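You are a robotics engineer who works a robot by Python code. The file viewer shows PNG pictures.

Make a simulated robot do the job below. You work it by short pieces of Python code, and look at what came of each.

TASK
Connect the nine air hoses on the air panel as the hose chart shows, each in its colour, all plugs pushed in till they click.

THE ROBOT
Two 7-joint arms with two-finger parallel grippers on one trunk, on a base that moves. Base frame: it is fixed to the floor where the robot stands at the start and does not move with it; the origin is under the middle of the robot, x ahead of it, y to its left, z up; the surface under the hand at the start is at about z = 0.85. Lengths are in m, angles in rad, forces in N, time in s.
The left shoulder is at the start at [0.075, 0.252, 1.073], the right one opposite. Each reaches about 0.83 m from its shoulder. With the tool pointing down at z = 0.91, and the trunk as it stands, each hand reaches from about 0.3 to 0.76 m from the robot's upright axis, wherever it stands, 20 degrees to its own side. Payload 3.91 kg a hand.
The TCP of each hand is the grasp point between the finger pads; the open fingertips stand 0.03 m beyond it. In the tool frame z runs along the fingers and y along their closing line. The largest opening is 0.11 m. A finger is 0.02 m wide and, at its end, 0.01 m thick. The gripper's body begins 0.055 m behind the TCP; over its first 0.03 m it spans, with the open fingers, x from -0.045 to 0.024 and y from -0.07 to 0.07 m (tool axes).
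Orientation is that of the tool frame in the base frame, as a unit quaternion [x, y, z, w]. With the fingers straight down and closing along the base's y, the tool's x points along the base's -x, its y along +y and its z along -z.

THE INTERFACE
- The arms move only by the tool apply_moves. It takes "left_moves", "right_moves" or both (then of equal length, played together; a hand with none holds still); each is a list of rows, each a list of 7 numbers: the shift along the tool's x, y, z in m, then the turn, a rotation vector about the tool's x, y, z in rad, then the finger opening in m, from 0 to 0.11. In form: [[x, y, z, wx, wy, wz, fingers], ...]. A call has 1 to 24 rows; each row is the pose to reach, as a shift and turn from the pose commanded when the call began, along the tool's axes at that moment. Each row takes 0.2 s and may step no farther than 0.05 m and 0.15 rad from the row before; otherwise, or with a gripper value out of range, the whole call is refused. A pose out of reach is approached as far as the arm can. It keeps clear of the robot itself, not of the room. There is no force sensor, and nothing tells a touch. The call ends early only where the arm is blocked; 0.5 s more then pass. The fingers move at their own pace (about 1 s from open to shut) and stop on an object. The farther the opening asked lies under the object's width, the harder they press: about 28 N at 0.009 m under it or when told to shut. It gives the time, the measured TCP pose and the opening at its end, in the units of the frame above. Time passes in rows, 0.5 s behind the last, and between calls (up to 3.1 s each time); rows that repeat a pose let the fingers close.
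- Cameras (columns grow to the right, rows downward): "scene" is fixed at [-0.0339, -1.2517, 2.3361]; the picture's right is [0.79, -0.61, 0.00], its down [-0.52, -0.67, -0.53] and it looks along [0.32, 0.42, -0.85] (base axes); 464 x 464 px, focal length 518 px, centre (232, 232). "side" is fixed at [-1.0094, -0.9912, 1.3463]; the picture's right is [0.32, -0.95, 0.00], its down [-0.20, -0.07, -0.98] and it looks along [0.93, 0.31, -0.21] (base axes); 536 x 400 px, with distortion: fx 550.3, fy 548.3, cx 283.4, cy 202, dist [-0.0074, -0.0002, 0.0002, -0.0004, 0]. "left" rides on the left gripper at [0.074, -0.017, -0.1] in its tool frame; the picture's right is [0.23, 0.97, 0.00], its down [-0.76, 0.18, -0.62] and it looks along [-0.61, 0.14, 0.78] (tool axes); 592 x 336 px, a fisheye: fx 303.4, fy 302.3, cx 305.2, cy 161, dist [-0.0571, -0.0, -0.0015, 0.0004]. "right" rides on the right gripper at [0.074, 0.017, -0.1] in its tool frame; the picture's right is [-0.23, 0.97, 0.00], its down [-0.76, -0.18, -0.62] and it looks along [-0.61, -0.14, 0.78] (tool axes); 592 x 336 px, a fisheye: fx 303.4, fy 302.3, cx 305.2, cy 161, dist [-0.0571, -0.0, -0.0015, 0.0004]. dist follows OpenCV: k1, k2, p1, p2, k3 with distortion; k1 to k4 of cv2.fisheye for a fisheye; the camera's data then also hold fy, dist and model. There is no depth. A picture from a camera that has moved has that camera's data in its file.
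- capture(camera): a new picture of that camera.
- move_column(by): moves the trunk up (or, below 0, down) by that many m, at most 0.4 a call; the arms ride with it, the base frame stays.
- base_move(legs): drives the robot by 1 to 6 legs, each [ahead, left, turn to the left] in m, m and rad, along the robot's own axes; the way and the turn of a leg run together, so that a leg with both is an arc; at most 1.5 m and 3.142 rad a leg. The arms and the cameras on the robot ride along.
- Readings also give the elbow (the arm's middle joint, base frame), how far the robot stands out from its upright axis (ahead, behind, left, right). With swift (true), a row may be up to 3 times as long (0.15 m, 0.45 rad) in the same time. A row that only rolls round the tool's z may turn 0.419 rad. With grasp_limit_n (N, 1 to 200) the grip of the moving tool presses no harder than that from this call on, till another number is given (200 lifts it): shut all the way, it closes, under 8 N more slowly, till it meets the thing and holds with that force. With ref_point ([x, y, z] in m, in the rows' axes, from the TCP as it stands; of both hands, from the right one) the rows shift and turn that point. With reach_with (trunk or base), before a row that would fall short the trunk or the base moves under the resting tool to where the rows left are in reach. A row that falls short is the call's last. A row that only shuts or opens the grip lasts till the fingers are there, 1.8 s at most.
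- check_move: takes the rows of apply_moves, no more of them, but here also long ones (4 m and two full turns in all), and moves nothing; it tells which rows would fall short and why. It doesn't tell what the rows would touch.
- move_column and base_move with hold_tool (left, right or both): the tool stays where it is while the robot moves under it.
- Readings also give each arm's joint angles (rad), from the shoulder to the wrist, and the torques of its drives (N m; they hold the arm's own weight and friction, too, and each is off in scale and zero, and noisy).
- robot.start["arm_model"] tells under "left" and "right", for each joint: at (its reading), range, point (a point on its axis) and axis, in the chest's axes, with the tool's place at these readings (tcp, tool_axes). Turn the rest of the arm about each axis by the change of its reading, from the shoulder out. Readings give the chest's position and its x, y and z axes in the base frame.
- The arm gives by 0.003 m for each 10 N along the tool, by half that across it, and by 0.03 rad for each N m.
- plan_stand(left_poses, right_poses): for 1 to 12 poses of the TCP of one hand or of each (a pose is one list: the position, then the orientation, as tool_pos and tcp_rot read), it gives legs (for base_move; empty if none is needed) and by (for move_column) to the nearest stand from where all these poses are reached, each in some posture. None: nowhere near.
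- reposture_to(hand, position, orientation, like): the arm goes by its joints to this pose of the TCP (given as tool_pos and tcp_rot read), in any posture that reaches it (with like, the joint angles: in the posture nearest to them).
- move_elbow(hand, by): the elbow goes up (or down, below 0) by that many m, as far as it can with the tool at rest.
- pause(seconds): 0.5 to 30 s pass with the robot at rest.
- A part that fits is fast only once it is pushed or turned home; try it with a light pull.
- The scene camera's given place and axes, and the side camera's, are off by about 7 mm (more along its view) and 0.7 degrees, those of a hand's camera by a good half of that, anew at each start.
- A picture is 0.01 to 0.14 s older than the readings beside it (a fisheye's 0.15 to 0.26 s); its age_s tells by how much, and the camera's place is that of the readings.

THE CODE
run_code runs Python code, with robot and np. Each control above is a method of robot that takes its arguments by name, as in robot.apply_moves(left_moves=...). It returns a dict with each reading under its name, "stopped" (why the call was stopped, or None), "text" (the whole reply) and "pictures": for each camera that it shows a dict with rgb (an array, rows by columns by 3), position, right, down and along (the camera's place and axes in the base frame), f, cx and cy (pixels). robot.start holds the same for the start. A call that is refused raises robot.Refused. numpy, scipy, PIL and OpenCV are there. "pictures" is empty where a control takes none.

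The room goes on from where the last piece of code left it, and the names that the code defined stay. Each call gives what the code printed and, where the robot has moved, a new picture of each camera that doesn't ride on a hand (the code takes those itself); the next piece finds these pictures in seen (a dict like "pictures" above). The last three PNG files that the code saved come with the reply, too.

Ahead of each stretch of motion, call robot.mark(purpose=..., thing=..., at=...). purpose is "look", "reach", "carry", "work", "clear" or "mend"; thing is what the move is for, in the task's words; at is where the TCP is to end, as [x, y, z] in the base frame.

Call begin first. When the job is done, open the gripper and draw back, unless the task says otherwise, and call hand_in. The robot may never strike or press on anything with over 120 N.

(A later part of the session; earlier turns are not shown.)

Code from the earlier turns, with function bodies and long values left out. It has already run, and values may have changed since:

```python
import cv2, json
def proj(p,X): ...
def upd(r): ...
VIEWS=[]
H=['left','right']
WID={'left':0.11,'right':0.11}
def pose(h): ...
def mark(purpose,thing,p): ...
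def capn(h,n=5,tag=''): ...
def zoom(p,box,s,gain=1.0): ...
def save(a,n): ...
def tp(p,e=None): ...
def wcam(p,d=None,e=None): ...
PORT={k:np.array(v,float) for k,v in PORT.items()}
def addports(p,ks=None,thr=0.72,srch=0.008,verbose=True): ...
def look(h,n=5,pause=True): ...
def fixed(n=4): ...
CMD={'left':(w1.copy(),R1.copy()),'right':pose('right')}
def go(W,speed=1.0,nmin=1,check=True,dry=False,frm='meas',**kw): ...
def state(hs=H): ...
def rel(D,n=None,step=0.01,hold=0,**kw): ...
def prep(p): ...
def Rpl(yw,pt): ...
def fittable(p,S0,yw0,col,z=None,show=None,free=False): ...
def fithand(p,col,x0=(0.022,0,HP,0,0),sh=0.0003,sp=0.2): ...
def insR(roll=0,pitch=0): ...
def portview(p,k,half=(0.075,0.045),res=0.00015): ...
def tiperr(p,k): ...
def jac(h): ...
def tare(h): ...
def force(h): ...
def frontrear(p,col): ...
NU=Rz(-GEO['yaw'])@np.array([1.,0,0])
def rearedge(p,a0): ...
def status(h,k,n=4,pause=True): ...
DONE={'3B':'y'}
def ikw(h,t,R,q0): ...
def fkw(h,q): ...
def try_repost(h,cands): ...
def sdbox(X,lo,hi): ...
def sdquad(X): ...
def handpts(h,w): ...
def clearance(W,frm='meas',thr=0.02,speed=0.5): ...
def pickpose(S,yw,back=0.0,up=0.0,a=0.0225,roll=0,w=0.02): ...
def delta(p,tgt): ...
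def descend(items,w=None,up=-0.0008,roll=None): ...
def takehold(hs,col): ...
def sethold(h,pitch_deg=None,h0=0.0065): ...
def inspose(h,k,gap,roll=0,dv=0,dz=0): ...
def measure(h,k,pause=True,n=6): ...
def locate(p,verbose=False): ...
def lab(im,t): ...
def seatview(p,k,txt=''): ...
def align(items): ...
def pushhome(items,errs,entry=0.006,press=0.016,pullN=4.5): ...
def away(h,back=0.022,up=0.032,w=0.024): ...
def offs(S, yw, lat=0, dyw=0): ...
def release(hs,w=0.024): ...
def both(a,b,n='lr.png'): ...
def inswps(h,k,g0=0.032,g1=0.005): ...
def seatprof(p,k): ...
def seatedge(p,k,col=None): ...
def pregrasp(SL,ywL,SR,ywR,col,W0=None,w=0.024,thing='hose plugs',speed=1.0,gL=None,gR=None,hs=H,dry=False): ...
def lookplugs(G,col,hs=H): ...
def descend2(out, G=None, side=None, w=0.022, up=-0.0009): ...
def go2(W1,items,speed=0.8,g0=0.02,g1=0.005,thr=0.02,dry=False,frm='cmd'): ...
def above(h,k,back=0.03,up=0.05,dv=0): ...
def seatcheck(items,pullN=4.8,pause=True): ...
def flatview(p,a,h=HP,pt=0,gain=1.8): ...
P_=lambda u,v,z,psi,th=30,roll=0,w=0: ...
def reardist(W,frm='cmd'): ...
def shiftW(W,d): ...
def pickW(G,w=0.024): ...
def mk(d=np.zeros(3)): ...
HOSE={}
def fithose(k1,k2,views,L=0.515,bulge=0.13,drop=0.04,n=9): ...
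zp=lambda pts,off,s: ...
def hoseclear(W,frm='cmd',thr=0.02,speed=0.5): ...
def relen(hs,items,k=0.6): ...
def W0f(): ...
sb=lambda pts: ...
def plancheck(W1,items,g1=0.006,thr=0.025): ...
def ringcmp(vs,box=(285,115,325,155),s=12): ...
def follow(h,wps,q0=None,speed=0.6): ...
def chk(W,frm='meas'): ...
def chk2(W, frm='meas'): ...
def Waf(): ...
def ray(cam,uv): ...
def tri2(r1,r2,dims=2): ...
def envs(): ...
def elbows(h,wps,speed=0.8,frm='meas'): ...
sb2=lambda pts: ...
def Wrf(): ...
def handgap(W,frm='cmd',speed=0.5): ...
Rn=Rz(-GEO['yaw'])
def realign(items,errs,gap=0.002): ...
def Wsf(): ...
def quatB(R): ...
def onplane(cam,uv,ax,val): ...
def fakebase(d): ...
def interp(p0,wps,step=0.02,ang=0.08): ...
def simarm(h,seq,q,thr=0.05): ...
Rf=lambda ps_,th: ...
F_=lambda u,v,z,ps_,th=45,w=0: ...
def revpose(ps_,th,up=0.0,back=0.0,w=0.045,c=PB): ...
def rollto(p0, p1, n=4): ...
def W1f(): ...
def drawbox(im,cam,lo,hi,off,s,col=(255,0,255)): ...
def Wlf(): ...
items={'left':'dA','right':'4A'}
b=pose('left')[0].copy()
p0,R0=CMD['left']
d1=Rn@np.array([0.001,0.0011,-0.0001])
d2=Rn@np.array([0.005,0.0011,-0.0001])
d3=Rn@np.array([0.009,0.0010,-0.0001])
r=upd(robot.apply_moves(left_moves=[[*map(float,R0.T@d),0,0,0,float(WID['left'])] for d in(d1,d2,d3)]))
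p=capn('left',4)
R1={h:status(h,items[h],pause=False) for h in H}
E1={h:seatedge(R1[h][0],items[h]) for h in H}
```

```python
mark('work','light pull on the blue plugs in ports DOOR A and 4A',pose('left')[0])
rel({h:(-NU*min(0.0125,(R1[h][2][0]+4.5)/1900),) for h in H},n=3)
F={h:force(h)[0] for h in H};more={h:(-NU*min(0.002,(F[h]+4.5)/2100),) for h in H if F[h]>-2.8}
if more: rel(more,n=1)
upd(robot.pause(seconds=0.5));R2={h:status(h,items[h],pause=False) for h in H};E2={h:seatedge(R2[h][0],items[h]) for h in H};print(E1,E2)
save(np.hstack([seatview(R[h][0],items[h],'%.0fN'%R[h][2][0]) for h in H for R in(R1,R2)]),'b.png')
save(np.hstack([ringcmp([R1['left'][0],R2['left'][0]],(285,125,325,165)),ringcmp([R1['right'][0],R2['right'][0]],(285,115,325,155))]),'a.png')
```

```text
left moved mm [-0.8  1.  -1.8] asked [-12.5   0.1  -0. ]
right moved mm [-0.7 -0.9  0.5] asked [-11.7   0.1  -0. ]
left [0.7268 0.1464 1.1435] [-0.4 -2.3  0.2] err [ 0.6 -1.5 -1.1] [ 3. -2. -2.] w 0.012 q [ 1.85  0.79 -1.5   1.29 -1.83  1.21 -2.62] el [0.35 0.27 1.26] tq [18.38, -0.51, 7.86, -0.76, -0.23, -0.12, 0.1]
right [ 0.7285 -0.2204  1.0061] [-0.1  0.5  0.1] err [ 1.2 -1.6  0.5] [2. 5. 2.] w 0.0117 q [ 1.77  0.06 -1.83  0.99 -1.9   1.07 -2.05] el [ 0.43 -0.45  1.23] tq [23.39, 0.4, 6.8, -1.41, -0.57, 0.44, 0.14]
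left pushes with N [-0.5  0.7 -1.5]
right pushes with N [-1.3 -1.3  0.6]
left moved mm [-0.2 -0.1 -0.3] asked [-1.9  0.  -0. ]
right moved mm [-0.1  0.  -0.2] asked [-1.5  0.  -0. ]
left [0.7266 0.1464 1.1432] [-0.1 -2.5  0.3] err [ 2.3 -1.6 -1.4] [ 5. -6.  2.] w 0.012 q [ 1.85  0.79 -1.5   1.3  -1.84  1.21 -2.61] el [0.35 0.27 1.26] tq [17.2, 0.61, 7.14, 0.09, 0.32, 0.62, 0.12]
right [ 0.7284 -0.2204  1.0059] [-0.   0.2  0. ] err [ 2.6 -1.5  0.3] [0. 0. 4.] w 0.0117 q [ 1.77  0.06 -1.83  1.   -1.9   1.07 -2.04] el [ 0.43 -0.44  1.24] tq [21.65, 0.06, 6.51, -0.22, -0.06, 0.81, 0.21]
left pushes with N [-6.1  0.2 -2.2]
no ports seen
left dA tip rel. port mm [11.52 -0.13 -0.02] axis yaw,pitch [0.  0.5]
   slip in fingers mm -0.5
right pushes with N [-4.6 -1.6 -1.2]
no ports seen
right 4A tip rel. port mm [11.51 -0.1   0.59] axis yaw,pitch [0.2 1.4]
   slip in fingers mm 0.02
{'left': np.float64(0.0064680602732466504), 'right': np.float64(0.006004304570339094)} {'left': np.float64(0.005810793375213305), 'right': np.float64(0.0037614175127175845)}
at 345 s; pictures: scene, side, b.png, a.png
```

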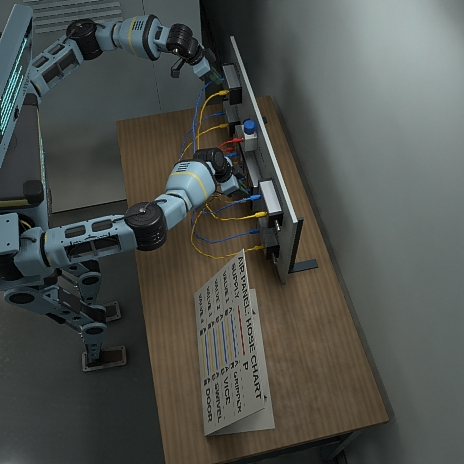

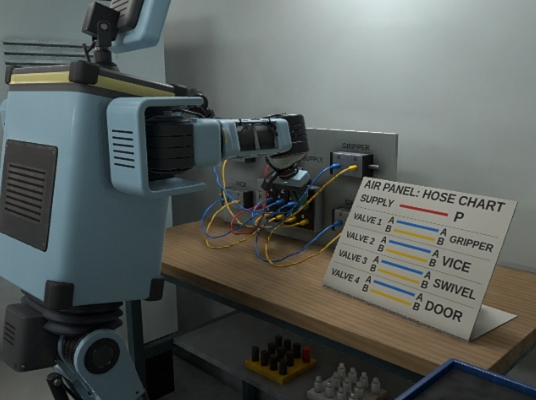

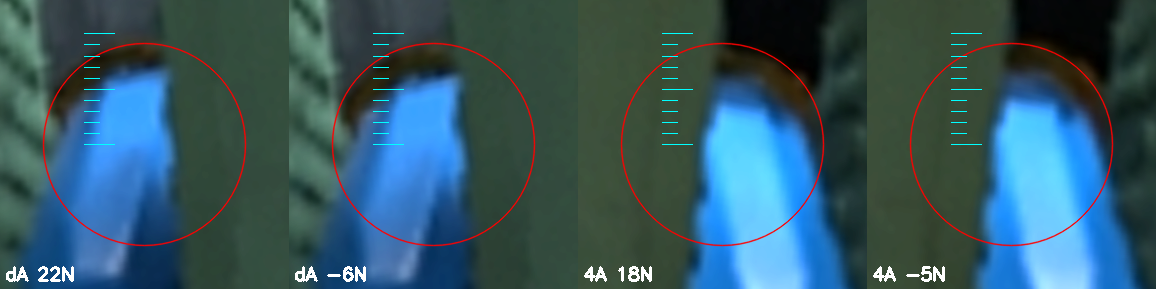

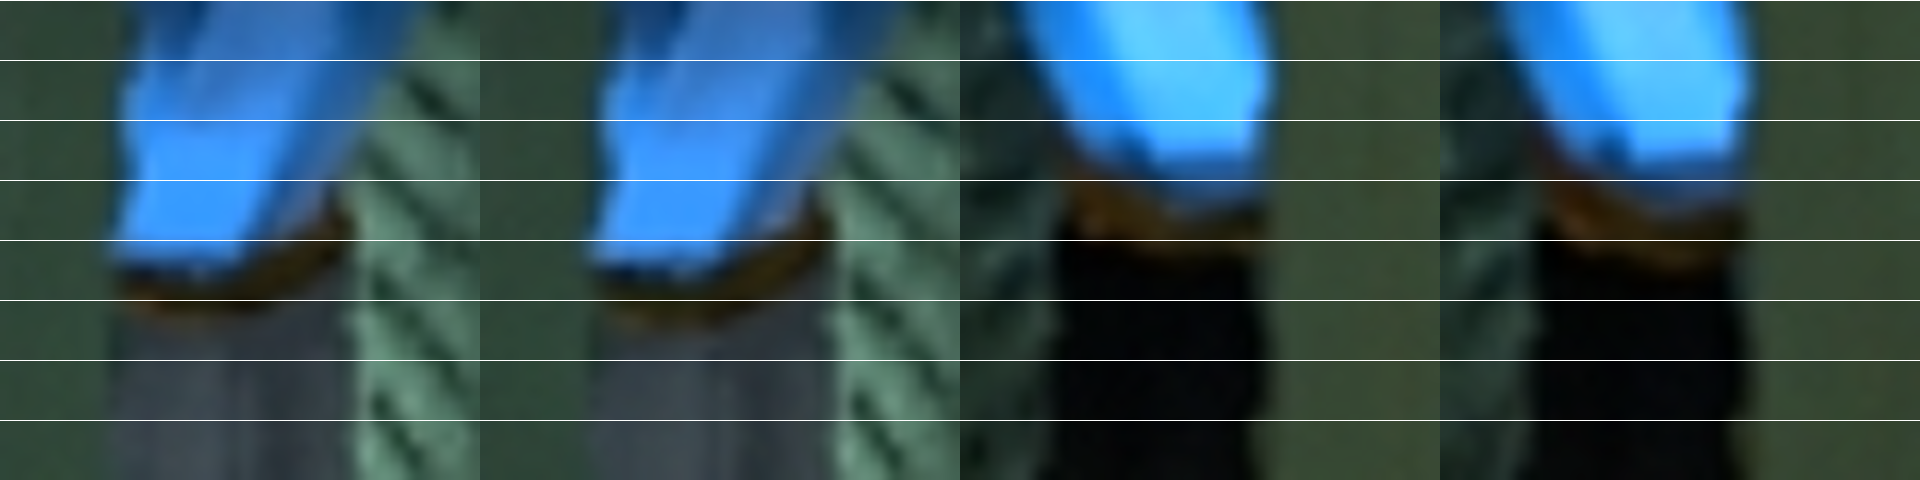

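```python
ls=[v for v in VIEWS if v['cam']=='left'];rs=[v for v in VIEWS if v['cam']=='right']
print(len(ls),len(rs),ls[-1].keys())
for nm,L in(('L',ls),('R',rs)):
    for i,v in enumerate(L):
        t,R=tp(v)
        if t[0]>0.722 and t[2]>0.95: print(nm,i,t.round(4))
```

```text
101 98 dict_keys(['position', 'right', 'down', 'along', 'f', 'cx', 'cy', 'fy', 'dist', 'model', 'age_s', 'rgb', 'cam', 'tag', 'id', 'tcp', 'w', 'T', 'spl'])
L 24 [ 0.7252 -0.1668  0.956 ]
L 25 [ 0.7264 -0.1669  0.956 ]
L 26 [ 0.726  -0.1667  0.9557]
L 27 [ 0.7268 -0.1671  0.9563]
L 28 [ 0.726  -0.1667  0.9555]
L 35 [ 0.7283 -0.1673  1.0068]
L 36 [ 0.7283 -0.1673  1.0068]
L 37 [ 0.7283 -0.1673  1.0068]
L 38 [ 0.7278 -0.167   1.0061]
L 39 [ 0.7278 -0.167   1.0059]
L 44 [0.7303 0.0992 0.9753]
L 45 [0.7303 0.0992 0.9753]
L 46 [0.7298 0.0996 0.9745]
L 51 [ 0.7292 -0.0632  0.9563]
L 52 [ 0.7289 -0.0631  0.9555]
L 58 [0.7311 0.0864 1.146 ]
L 59 [0.7304 0.0864 1.1452]
L 65 [ 0.7291 -0.0635  1.0064]
L 66 [ 0.7292 -0.0635  1.0064]
L 67 [ 0.7285 -0.0631  1.0059]
L 77 [0.7305 0.1593 0.976 ]
L 78 [0.7294 0.1608 0.9753]
L 83 [ 0.7294 -0.0111  0.9741]
L 84 [ 0.7284 -0.0116  0.9733]
L 88 [0.8695 0.1244 1.3102]
L 91 [0.8066 0.2915 1.4466]
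L 99 [0.7281 0.1464 1.1447]
L 100 [0.727  0.1461 1.1433]
R 13 [ 0.7264 -0.408   0.9732]
R 14 [ 0.7265 -0.408   0.9733]
R 15 [ 0.7232 -0.4084  0.9724]
R 20 [ 0.7257 -0.4082  0.9725]
R 21 [ 0.727  -0.4082  0.973 ]
R 22 [ 0.7269 -0.4083  0.9733]
R 23 [ 0.7257 -0.4085  0.9723]
R 24 [ 0.7251 -0.4086  0.9719]
R 25 [ 0.7237 -0.4086  0.972 ]
R 27 [ 0.7289 -0.4082  0.9723]
R 28 [ 0.7279 -0.4086  0.9713]
R 29 [ 0.7256 -0.4085  0.9713]
R 33 [ 0.7294 -0.4132  0.9738]
R 34 [ 0.7284 -0.4133  0.9734]
R 35 [ 0.7267 -0.4132  0.9731]
R 37 [ 0.7294 -0.4131  0.9739]
R 38 [ 0.7292 -0.4131  0.9734]
R 39 [ 0.7286 -0.4132  0.9735]
R 44 [ 0.7292 -0.3523  0.976 ]
R 45 [ 0.7292 -0.3523  0.976 ]
R 46 [ 0.7292 -0.3523  0.976 ]
R 47 [ 0.7284 -0.3523  0.9748]
R 52 [ 0.7265 -0.1147  0.9569]
R 53 [ 0.7265 -0.1147  0.9569]
R 54 [ 0.7262 -0.1149  0.9559]
R 59 [ 0.7301 -0.403   1.1456]
R 60 [ 0.729  -0.4033  1.1449]
R 66 [ 0.727  -0.2192  0.9569]
R 67 [ 0.7264 -0.219   0.9558]
R 73 [ 0.7288 -0.3431  1.1455]
R 74 [ 0.7285 -0.3427  1.1462]
R 75 [ 0.728  -0.3436  1.1445]
R 83 [ 0.7277 -0.1149  1.0069]
R 84 [ 0.7271 -0.1152  1.006 ]
R 85 [ 0.7268 -0.1155  1.0057]
R 91 [ 0.7286 -0.123   1.1488]
R 92 [ 0.728  -0.1231  1.1471]
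R 96 [ 0.7294 -0.2191  1.0059]
R 97 [ 0.7289 -0.2194  1.0057]
at 345 s; pictures: none, as the robot has not moved
```

```python
save(np.vstack([ringcmp([ls[i] for i in r],(285,120,325,160)) for r in([66,67,77,78],[83,84,99,100])]),'a.png')
save(np.vstack([ringcmp([rs[i] for i in r],(285,115,325,155)) for r in([73,75,83,85],[91,92,96,97])]),'b.png')
```

```text
at 345 s; pictures: a.png, b.png
```

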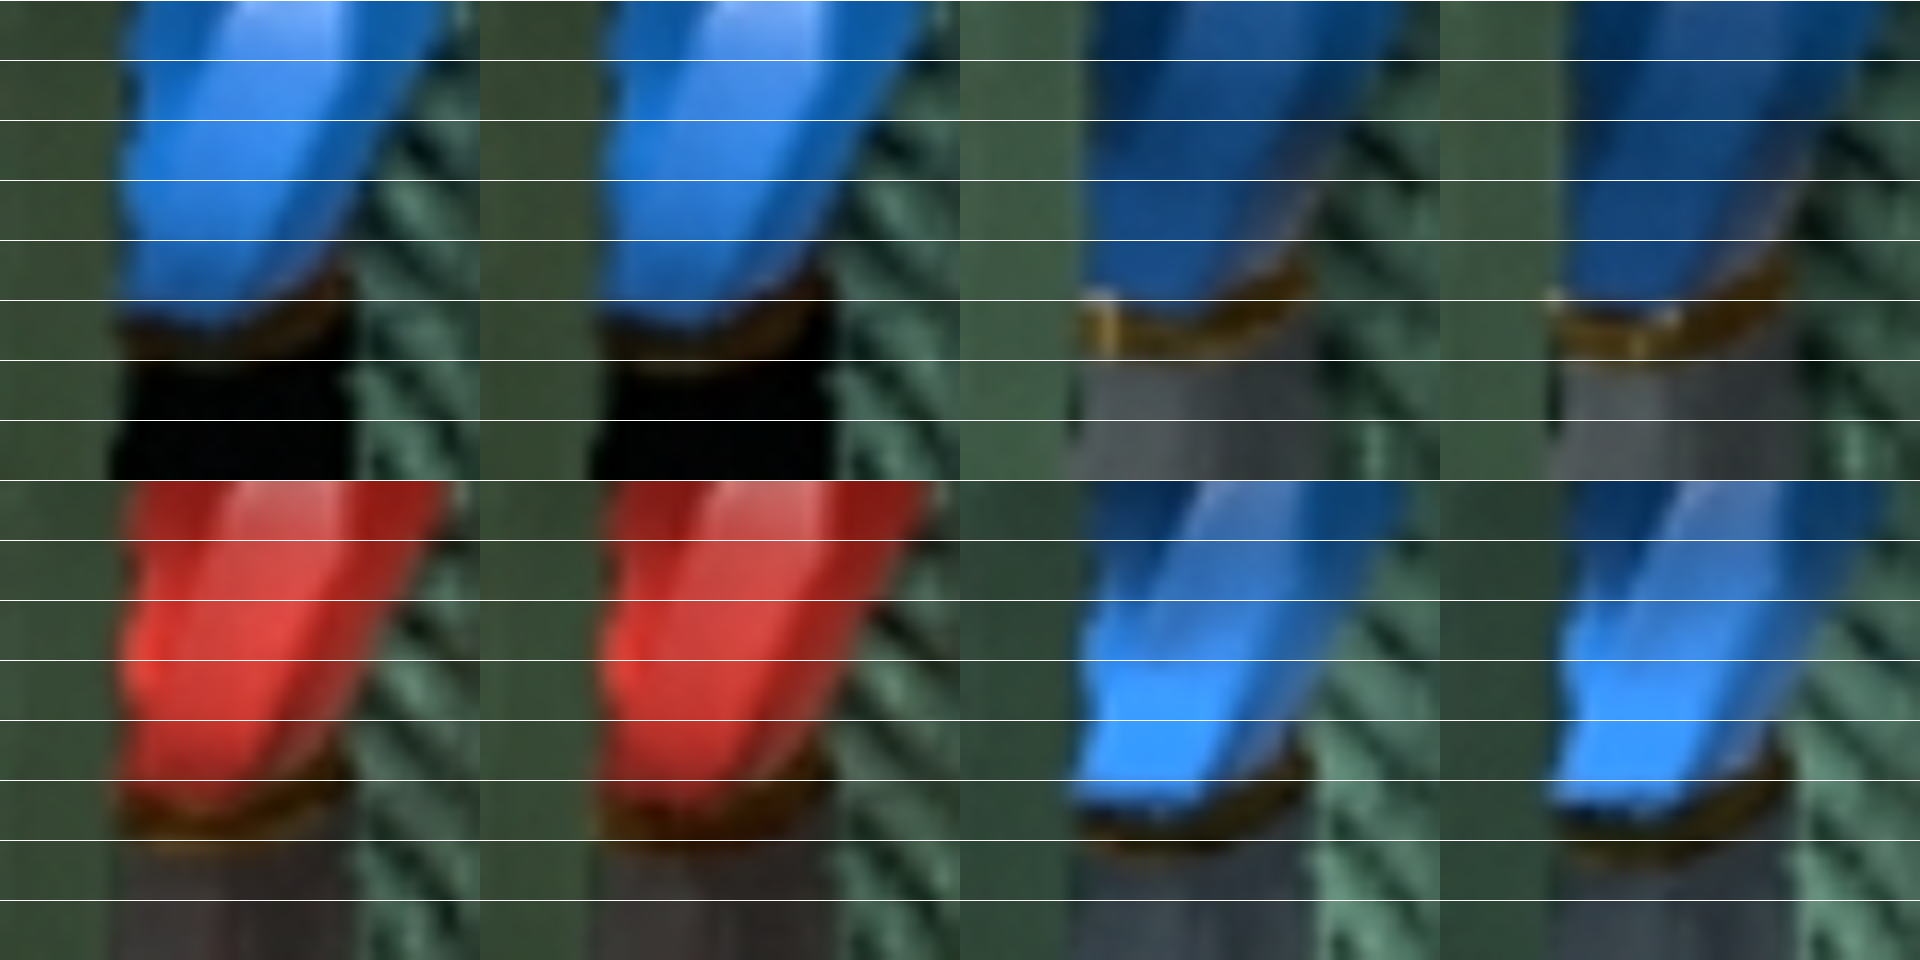

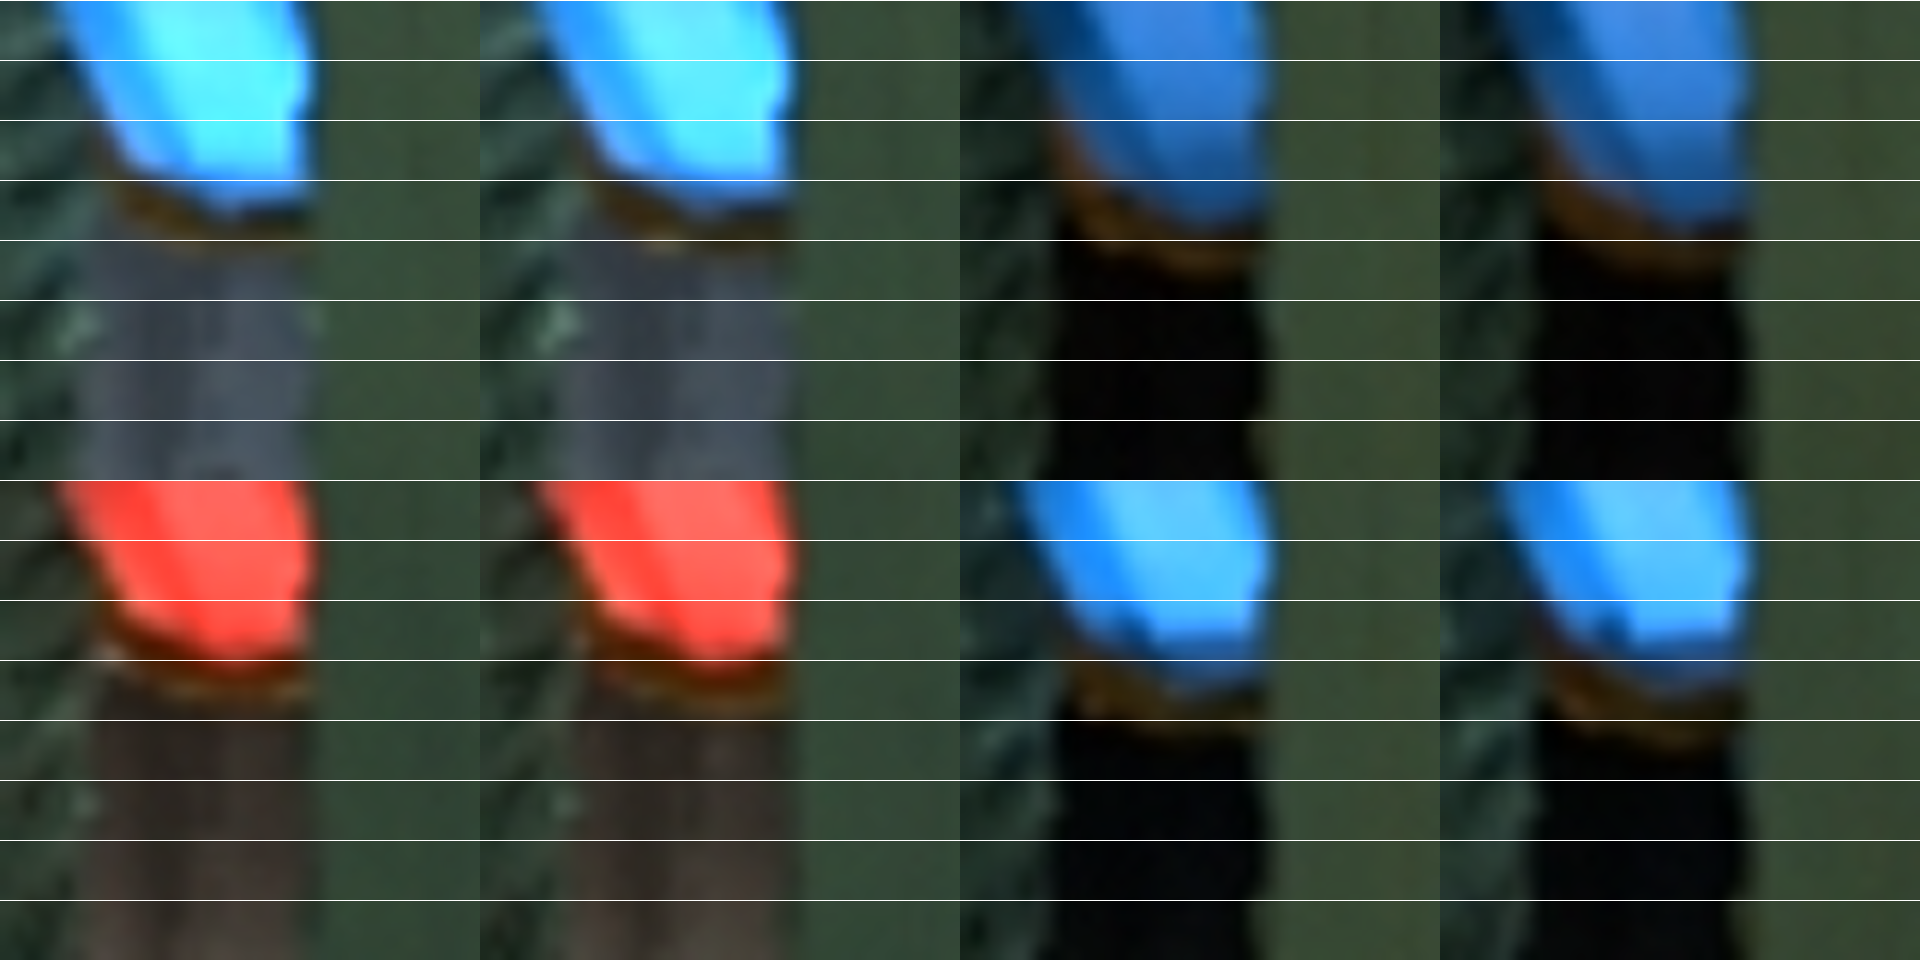

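```python
DONE['dA']='blue';DONE['4A']='blue';print(DONE,len(DONE))
save(np.vstack([cv2.resize(R2[h][0]['rgb'],None,fx=2,fy=2,interpolation=cv2.INTER_CUBIC) for h in H]),'a.png')
print({k:v.round(4) for k,v in PORT.items()})
```

```text
{'3B': 'y', 'sB': 'y', '3A': 'b', 'sA': 'b', 'vB': 'y', '2B': 'y', '1B': 'y', 'gB': 'y', 'dB': 'y', '4B': 'y', '1A': 'b', 'gA': 'b', 'vA': 'b', '2A': 'b', 'P': 'r', 'S': 'r', 'dA': 'blue', '4A': 'blue'} 18
{'1A': array([ 0.7579, -0.0633,  0.9813]), '1B': array([ 0.758 , -0.0633,  0.9313]), '2A': array([ 0.7577, -0.1153,  0.9813]), '2B': array([ 0.7577, -0.1152,  0.9313]), '3A': array([ 0.7574, -0.1672,  0.9813]), '3B': array([ 0.7574, -0.1672,  0.9313]), '4A': array([ 0.7572, -0.2192,  0.9813]), '4B': array([ 0.7572, -0.2192,  0.9313]), 'P': array([ 0.7582, -0.0114,  0.9493]), 'vB': array([0.7587, 0.0995, 0.9503]), 'vA': array([0.759 , 0.1592, 0.9504]), 'sA': array([ 0.7567, -0.3535,  0.9501]), 'sB': array([ 0.7564, -0.4132,  0.9501]), 'gA': array([ 0.7567, -0.3437,  1.1204]), 'gB': array([ 0.7564, -0.4034,  1.1204]), 'dB': array([0.7586, 0.0865, 1.1204]), 'dA': array([0.7589, 0.1462, 1.1204]), 'S': array([ 0.7576, -0.1237,  1.1213])}
at 345 s; pictures: a.png
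```

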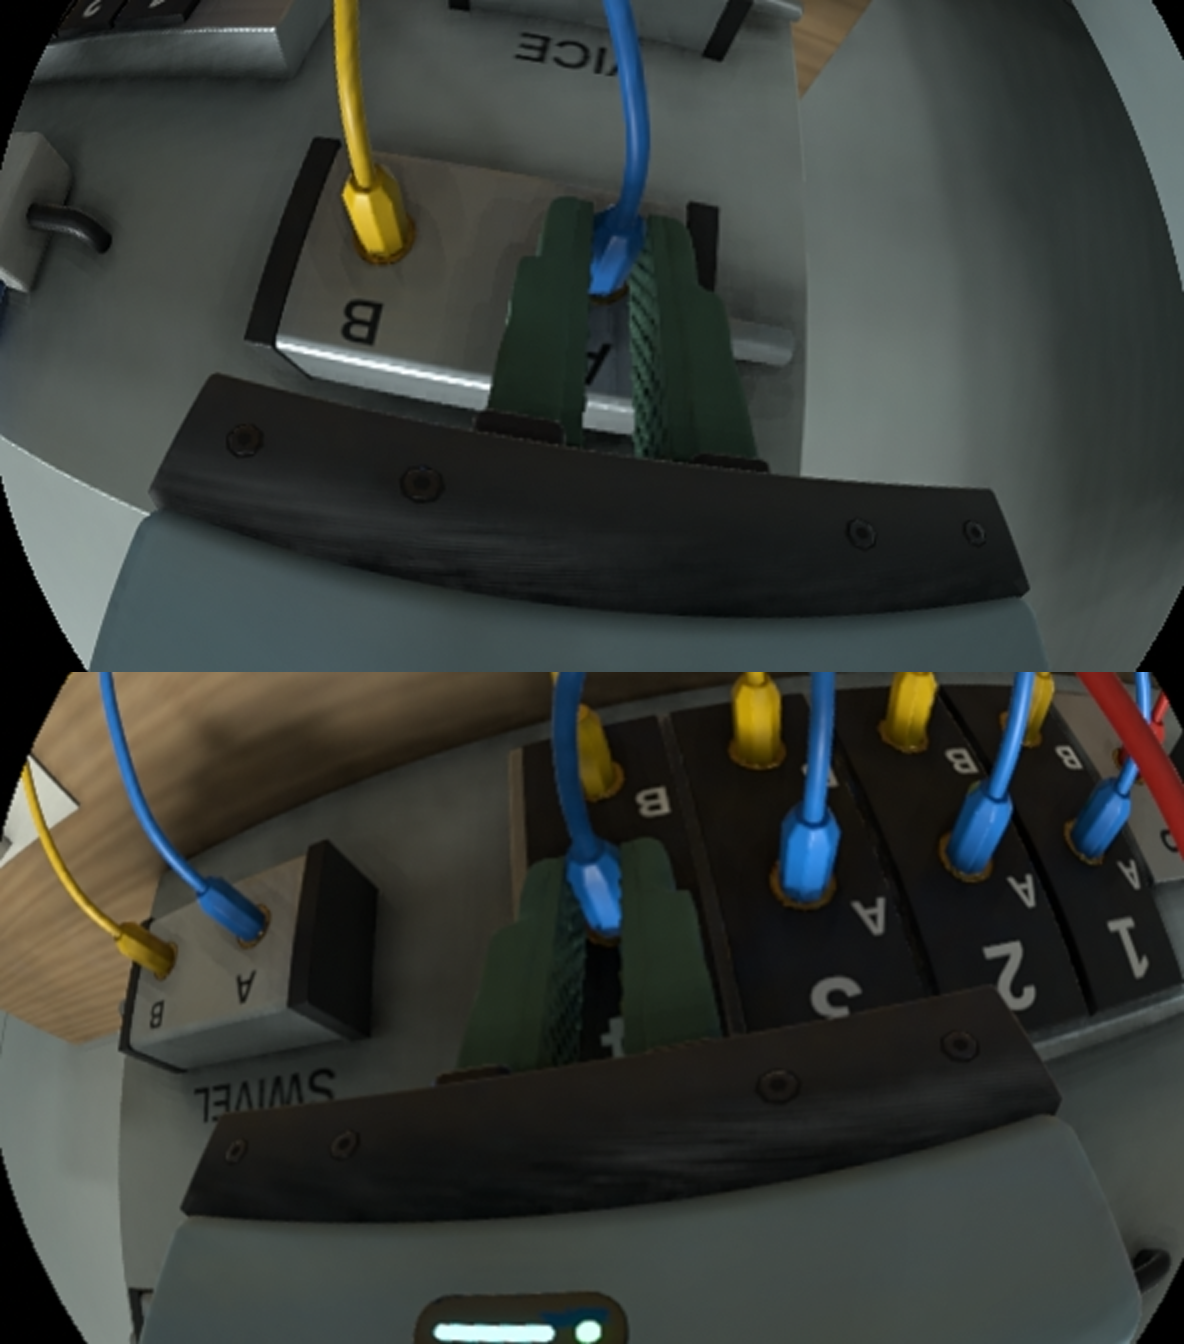

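```python
WOUT={'left':[away('left',0.02,0.03,0.026),P_(0.60,0.12,1.19,0,30,0,0.05)],
      'right':[away('right',0.02,0.036,0.026),P_(0.66,-0.235,1.11,0,30,0,0.035),P_(0.595,-0.26,1.17,0,30,0,0.05)]}
clearance(WOUT,thr=0.04);hoseclear(WOUT,'meas');print(list(HOSE));print(handgap(WOUT,'meas'));print(elbows('left',WOUT['left']));print(chk(WOUT)[:400])
```

```text
left clear: {'drod': (0.032, 'finger', '1/12'), 'door': (0.011, 'finger', '1/12'), 'plugdB': (0.036, 'finger', '3/12'), 'plugdA': (-0.003, 'finger', '1/12')} end q [ 1.96  1.03 -1.46  1.85 -1.79  1.44 -2.33] el [0.28 0.32 1.28]
right clear: {'valve': (0.011, 'finger', '1/12'), 'supply': (0.028, 'body', '1/12'), 'plug3A': (0.03, 'finger', '2/12'), 'plugS': (0.036, 'body', '2/12'), 'plug4A': (-0.002, 'finger', '1/12')} end q [ 2.12  0.39 -1.72  1.75 -1.78  1.4  -1.75] el [ 0.4  -0.55  1.35]
left hoses: {}
right hoses: {}
['1B', '3A', '3B', '2B', '4B', '1A', '2A', 'P']
(np.float64(0.25), 2, 12)
[0.274 0.286 0.3   0.312 0.32 ]
every row is in reach
at 345 s; pictures: scene, side
```

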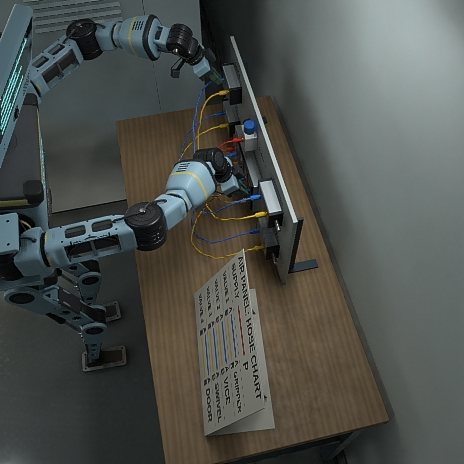

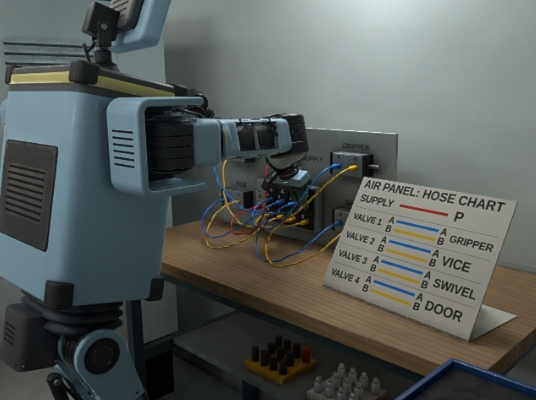

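```python
mark('clear','blue hose, valve 4 A to DOOR A',WOUT['left'][-1][0])
release(H)
WOUT['left'][0]=away('left',0.02,0.03,0.026);WOUT['right'][0]=away('right',0.02,0.036,0.026)
go(WOUT,speed=0.7)
pl,pr=look(H,6)
save(np.vstack([zoom(p,(0,0,592,300),3,1.3) for p in(pl,pr)]),'a.png')
```

```text
left moved mm [-0.5 -0.1  1. ] asked [ 2. -0.  0.]
right moved mm [-0.6  0.7 -0.4] asked [ 2. -0.  0.]
left [0.7261 0.1462 1.1442] [-0.3 -2.1  0.4] err [-0.2 -1.7 -0.4] [ 6.  1. -1.] w 0.0238 q [ 1.85  0.78 -1.5   1.3  -1.84  1.22 -2.61] el [0.34 0.27 1.26] tq [19.59, -1.09, 8.0, -0.9, -0.23, -0.47, 0.04]
right [ 0.7276 -0.2197  1.0054] [-0.2  0.1 -0. ] err [-0.2 -0.9 -0.2] [-1. -2.  1.] w 0.0237 q [ 1.77  0.06 -1.83  0.99 -1.9   1.07 -2.04] el [ 0.43 -0.44  1.24] tq [22.43, -0.67, 7.11, -1.06, -0.55, 0.05, 0.13]
rows 8 t 347.8
left [0.5997 0.1187 1.1909] [ 0.2 -0.1  0. ] err [-0.3 -1.3  0.9] [ 0. -2.  4.] w 0.0498 q [ 1.94  1.02 -1.44  1.85 -1.8   1.44 -2.32] el [0.28 0.32 1.28] tq [15.2, -2.1, 8.3, -1.72, -0.25, -0.28, 0.1]
right [ 0.5956 -0.26    1.1714] [ 0.   0.2 -0.2] err [ 0.6 -0.   1.4] [-4.  3.  0.] w 0.0501 q [ 2.12  0.39 -1.73  1.73 -1.77  1.39 -1.76] el [ 0.4  -0.55  1.35] tq [19.09, 0.03, 8.33, -2.08, -0.76, 0.24, 0.09]
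at 348 s; pictures: scene, side, a.png
```

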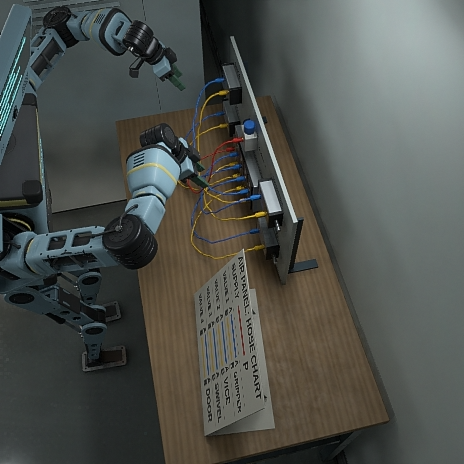

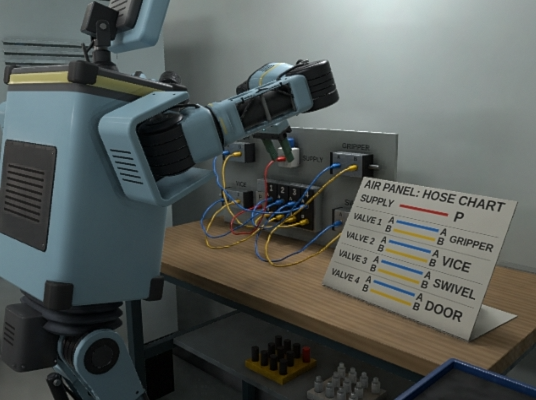

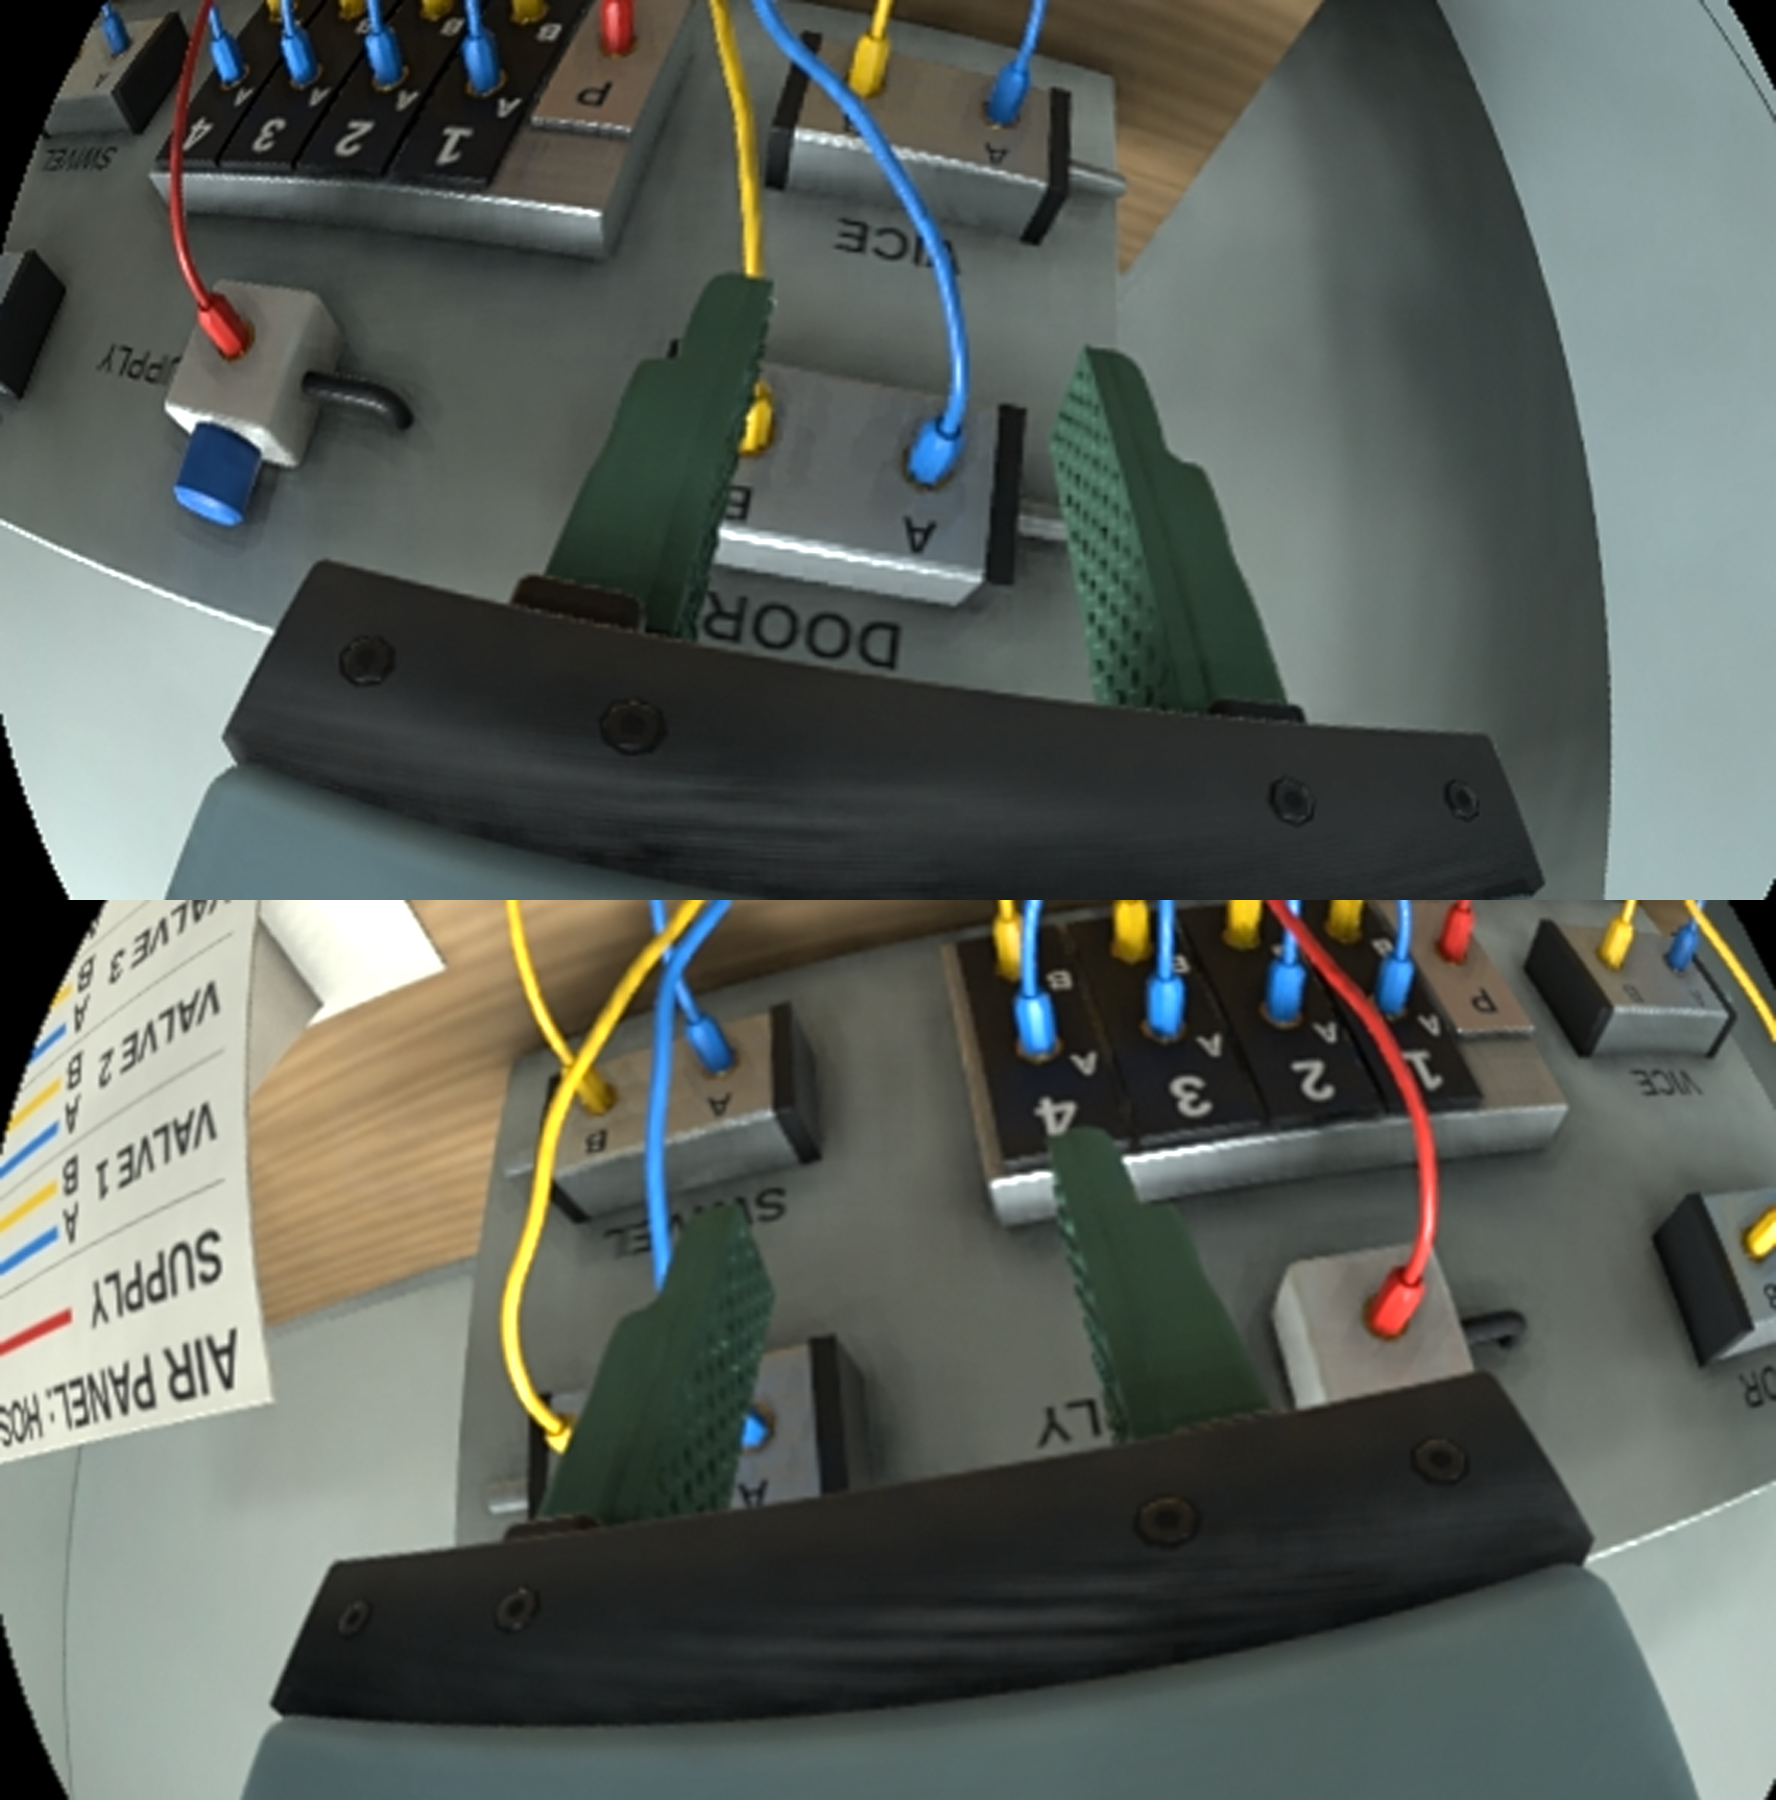

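```python
pl=capn('left',12);pr=capn('right',12)
def tile(p,k,s=12,hw=13):
    c=proj(wcam(p),(PORT[k]-NU*0.008)[None])[0];M=np.array([[-s,0,s*(c[0]+hw)],[0,-s,s*(c[1]+hw)]],np.float32)
    im=cv2.warpAffine(p['rgb'],M,(2*hw*s,2*hw*s),flags=cv2.INTER_CUBIC);im=np.clip(im*1.6,0,255).astype(np.uint8)
    for X,col in((PORT[k],(255,0,0)),):
        q=proj(wcam(p),X[None])[0];cv2.drawMarker(im,(int(s*(c[0]+hw-q[0])),int(s*(c[1]+hw-q[1]))),col,cv2.MARKER_CROSS,8)
    cv2.putText(im,k+' '+p['cam'],(4,20),0,0.6,(255,255,255),2);return im
rows=[[(pr,'1A'),(pr,'2A'),(pr,'3A'),(pr,'4A'),(pr,'P'),(pr,'S')],[(pr,'1B'),(pr,'2B'),(pr,'3B'),(pr,'4B'),(pr,'sA'),(pr,'sB')],[(pl,'vA'),(pl,'vB'),(pl,'dA'),(pl,'dB'),(pr,'gA'),(pr,'gB')]]
save(np.vstack([np.hstack([tile(*x) for x in r]) for r in rows]),'a.png')
sc,sd=fixed(12)
save(zoom(sd,(185,120,405,280),8,1.5),'b.png');save(zoom(sc,(160,60,310,280),7,1.5),'c.png')
```

```text
at 348 s; pictures: a.png, b.png, c.png
```

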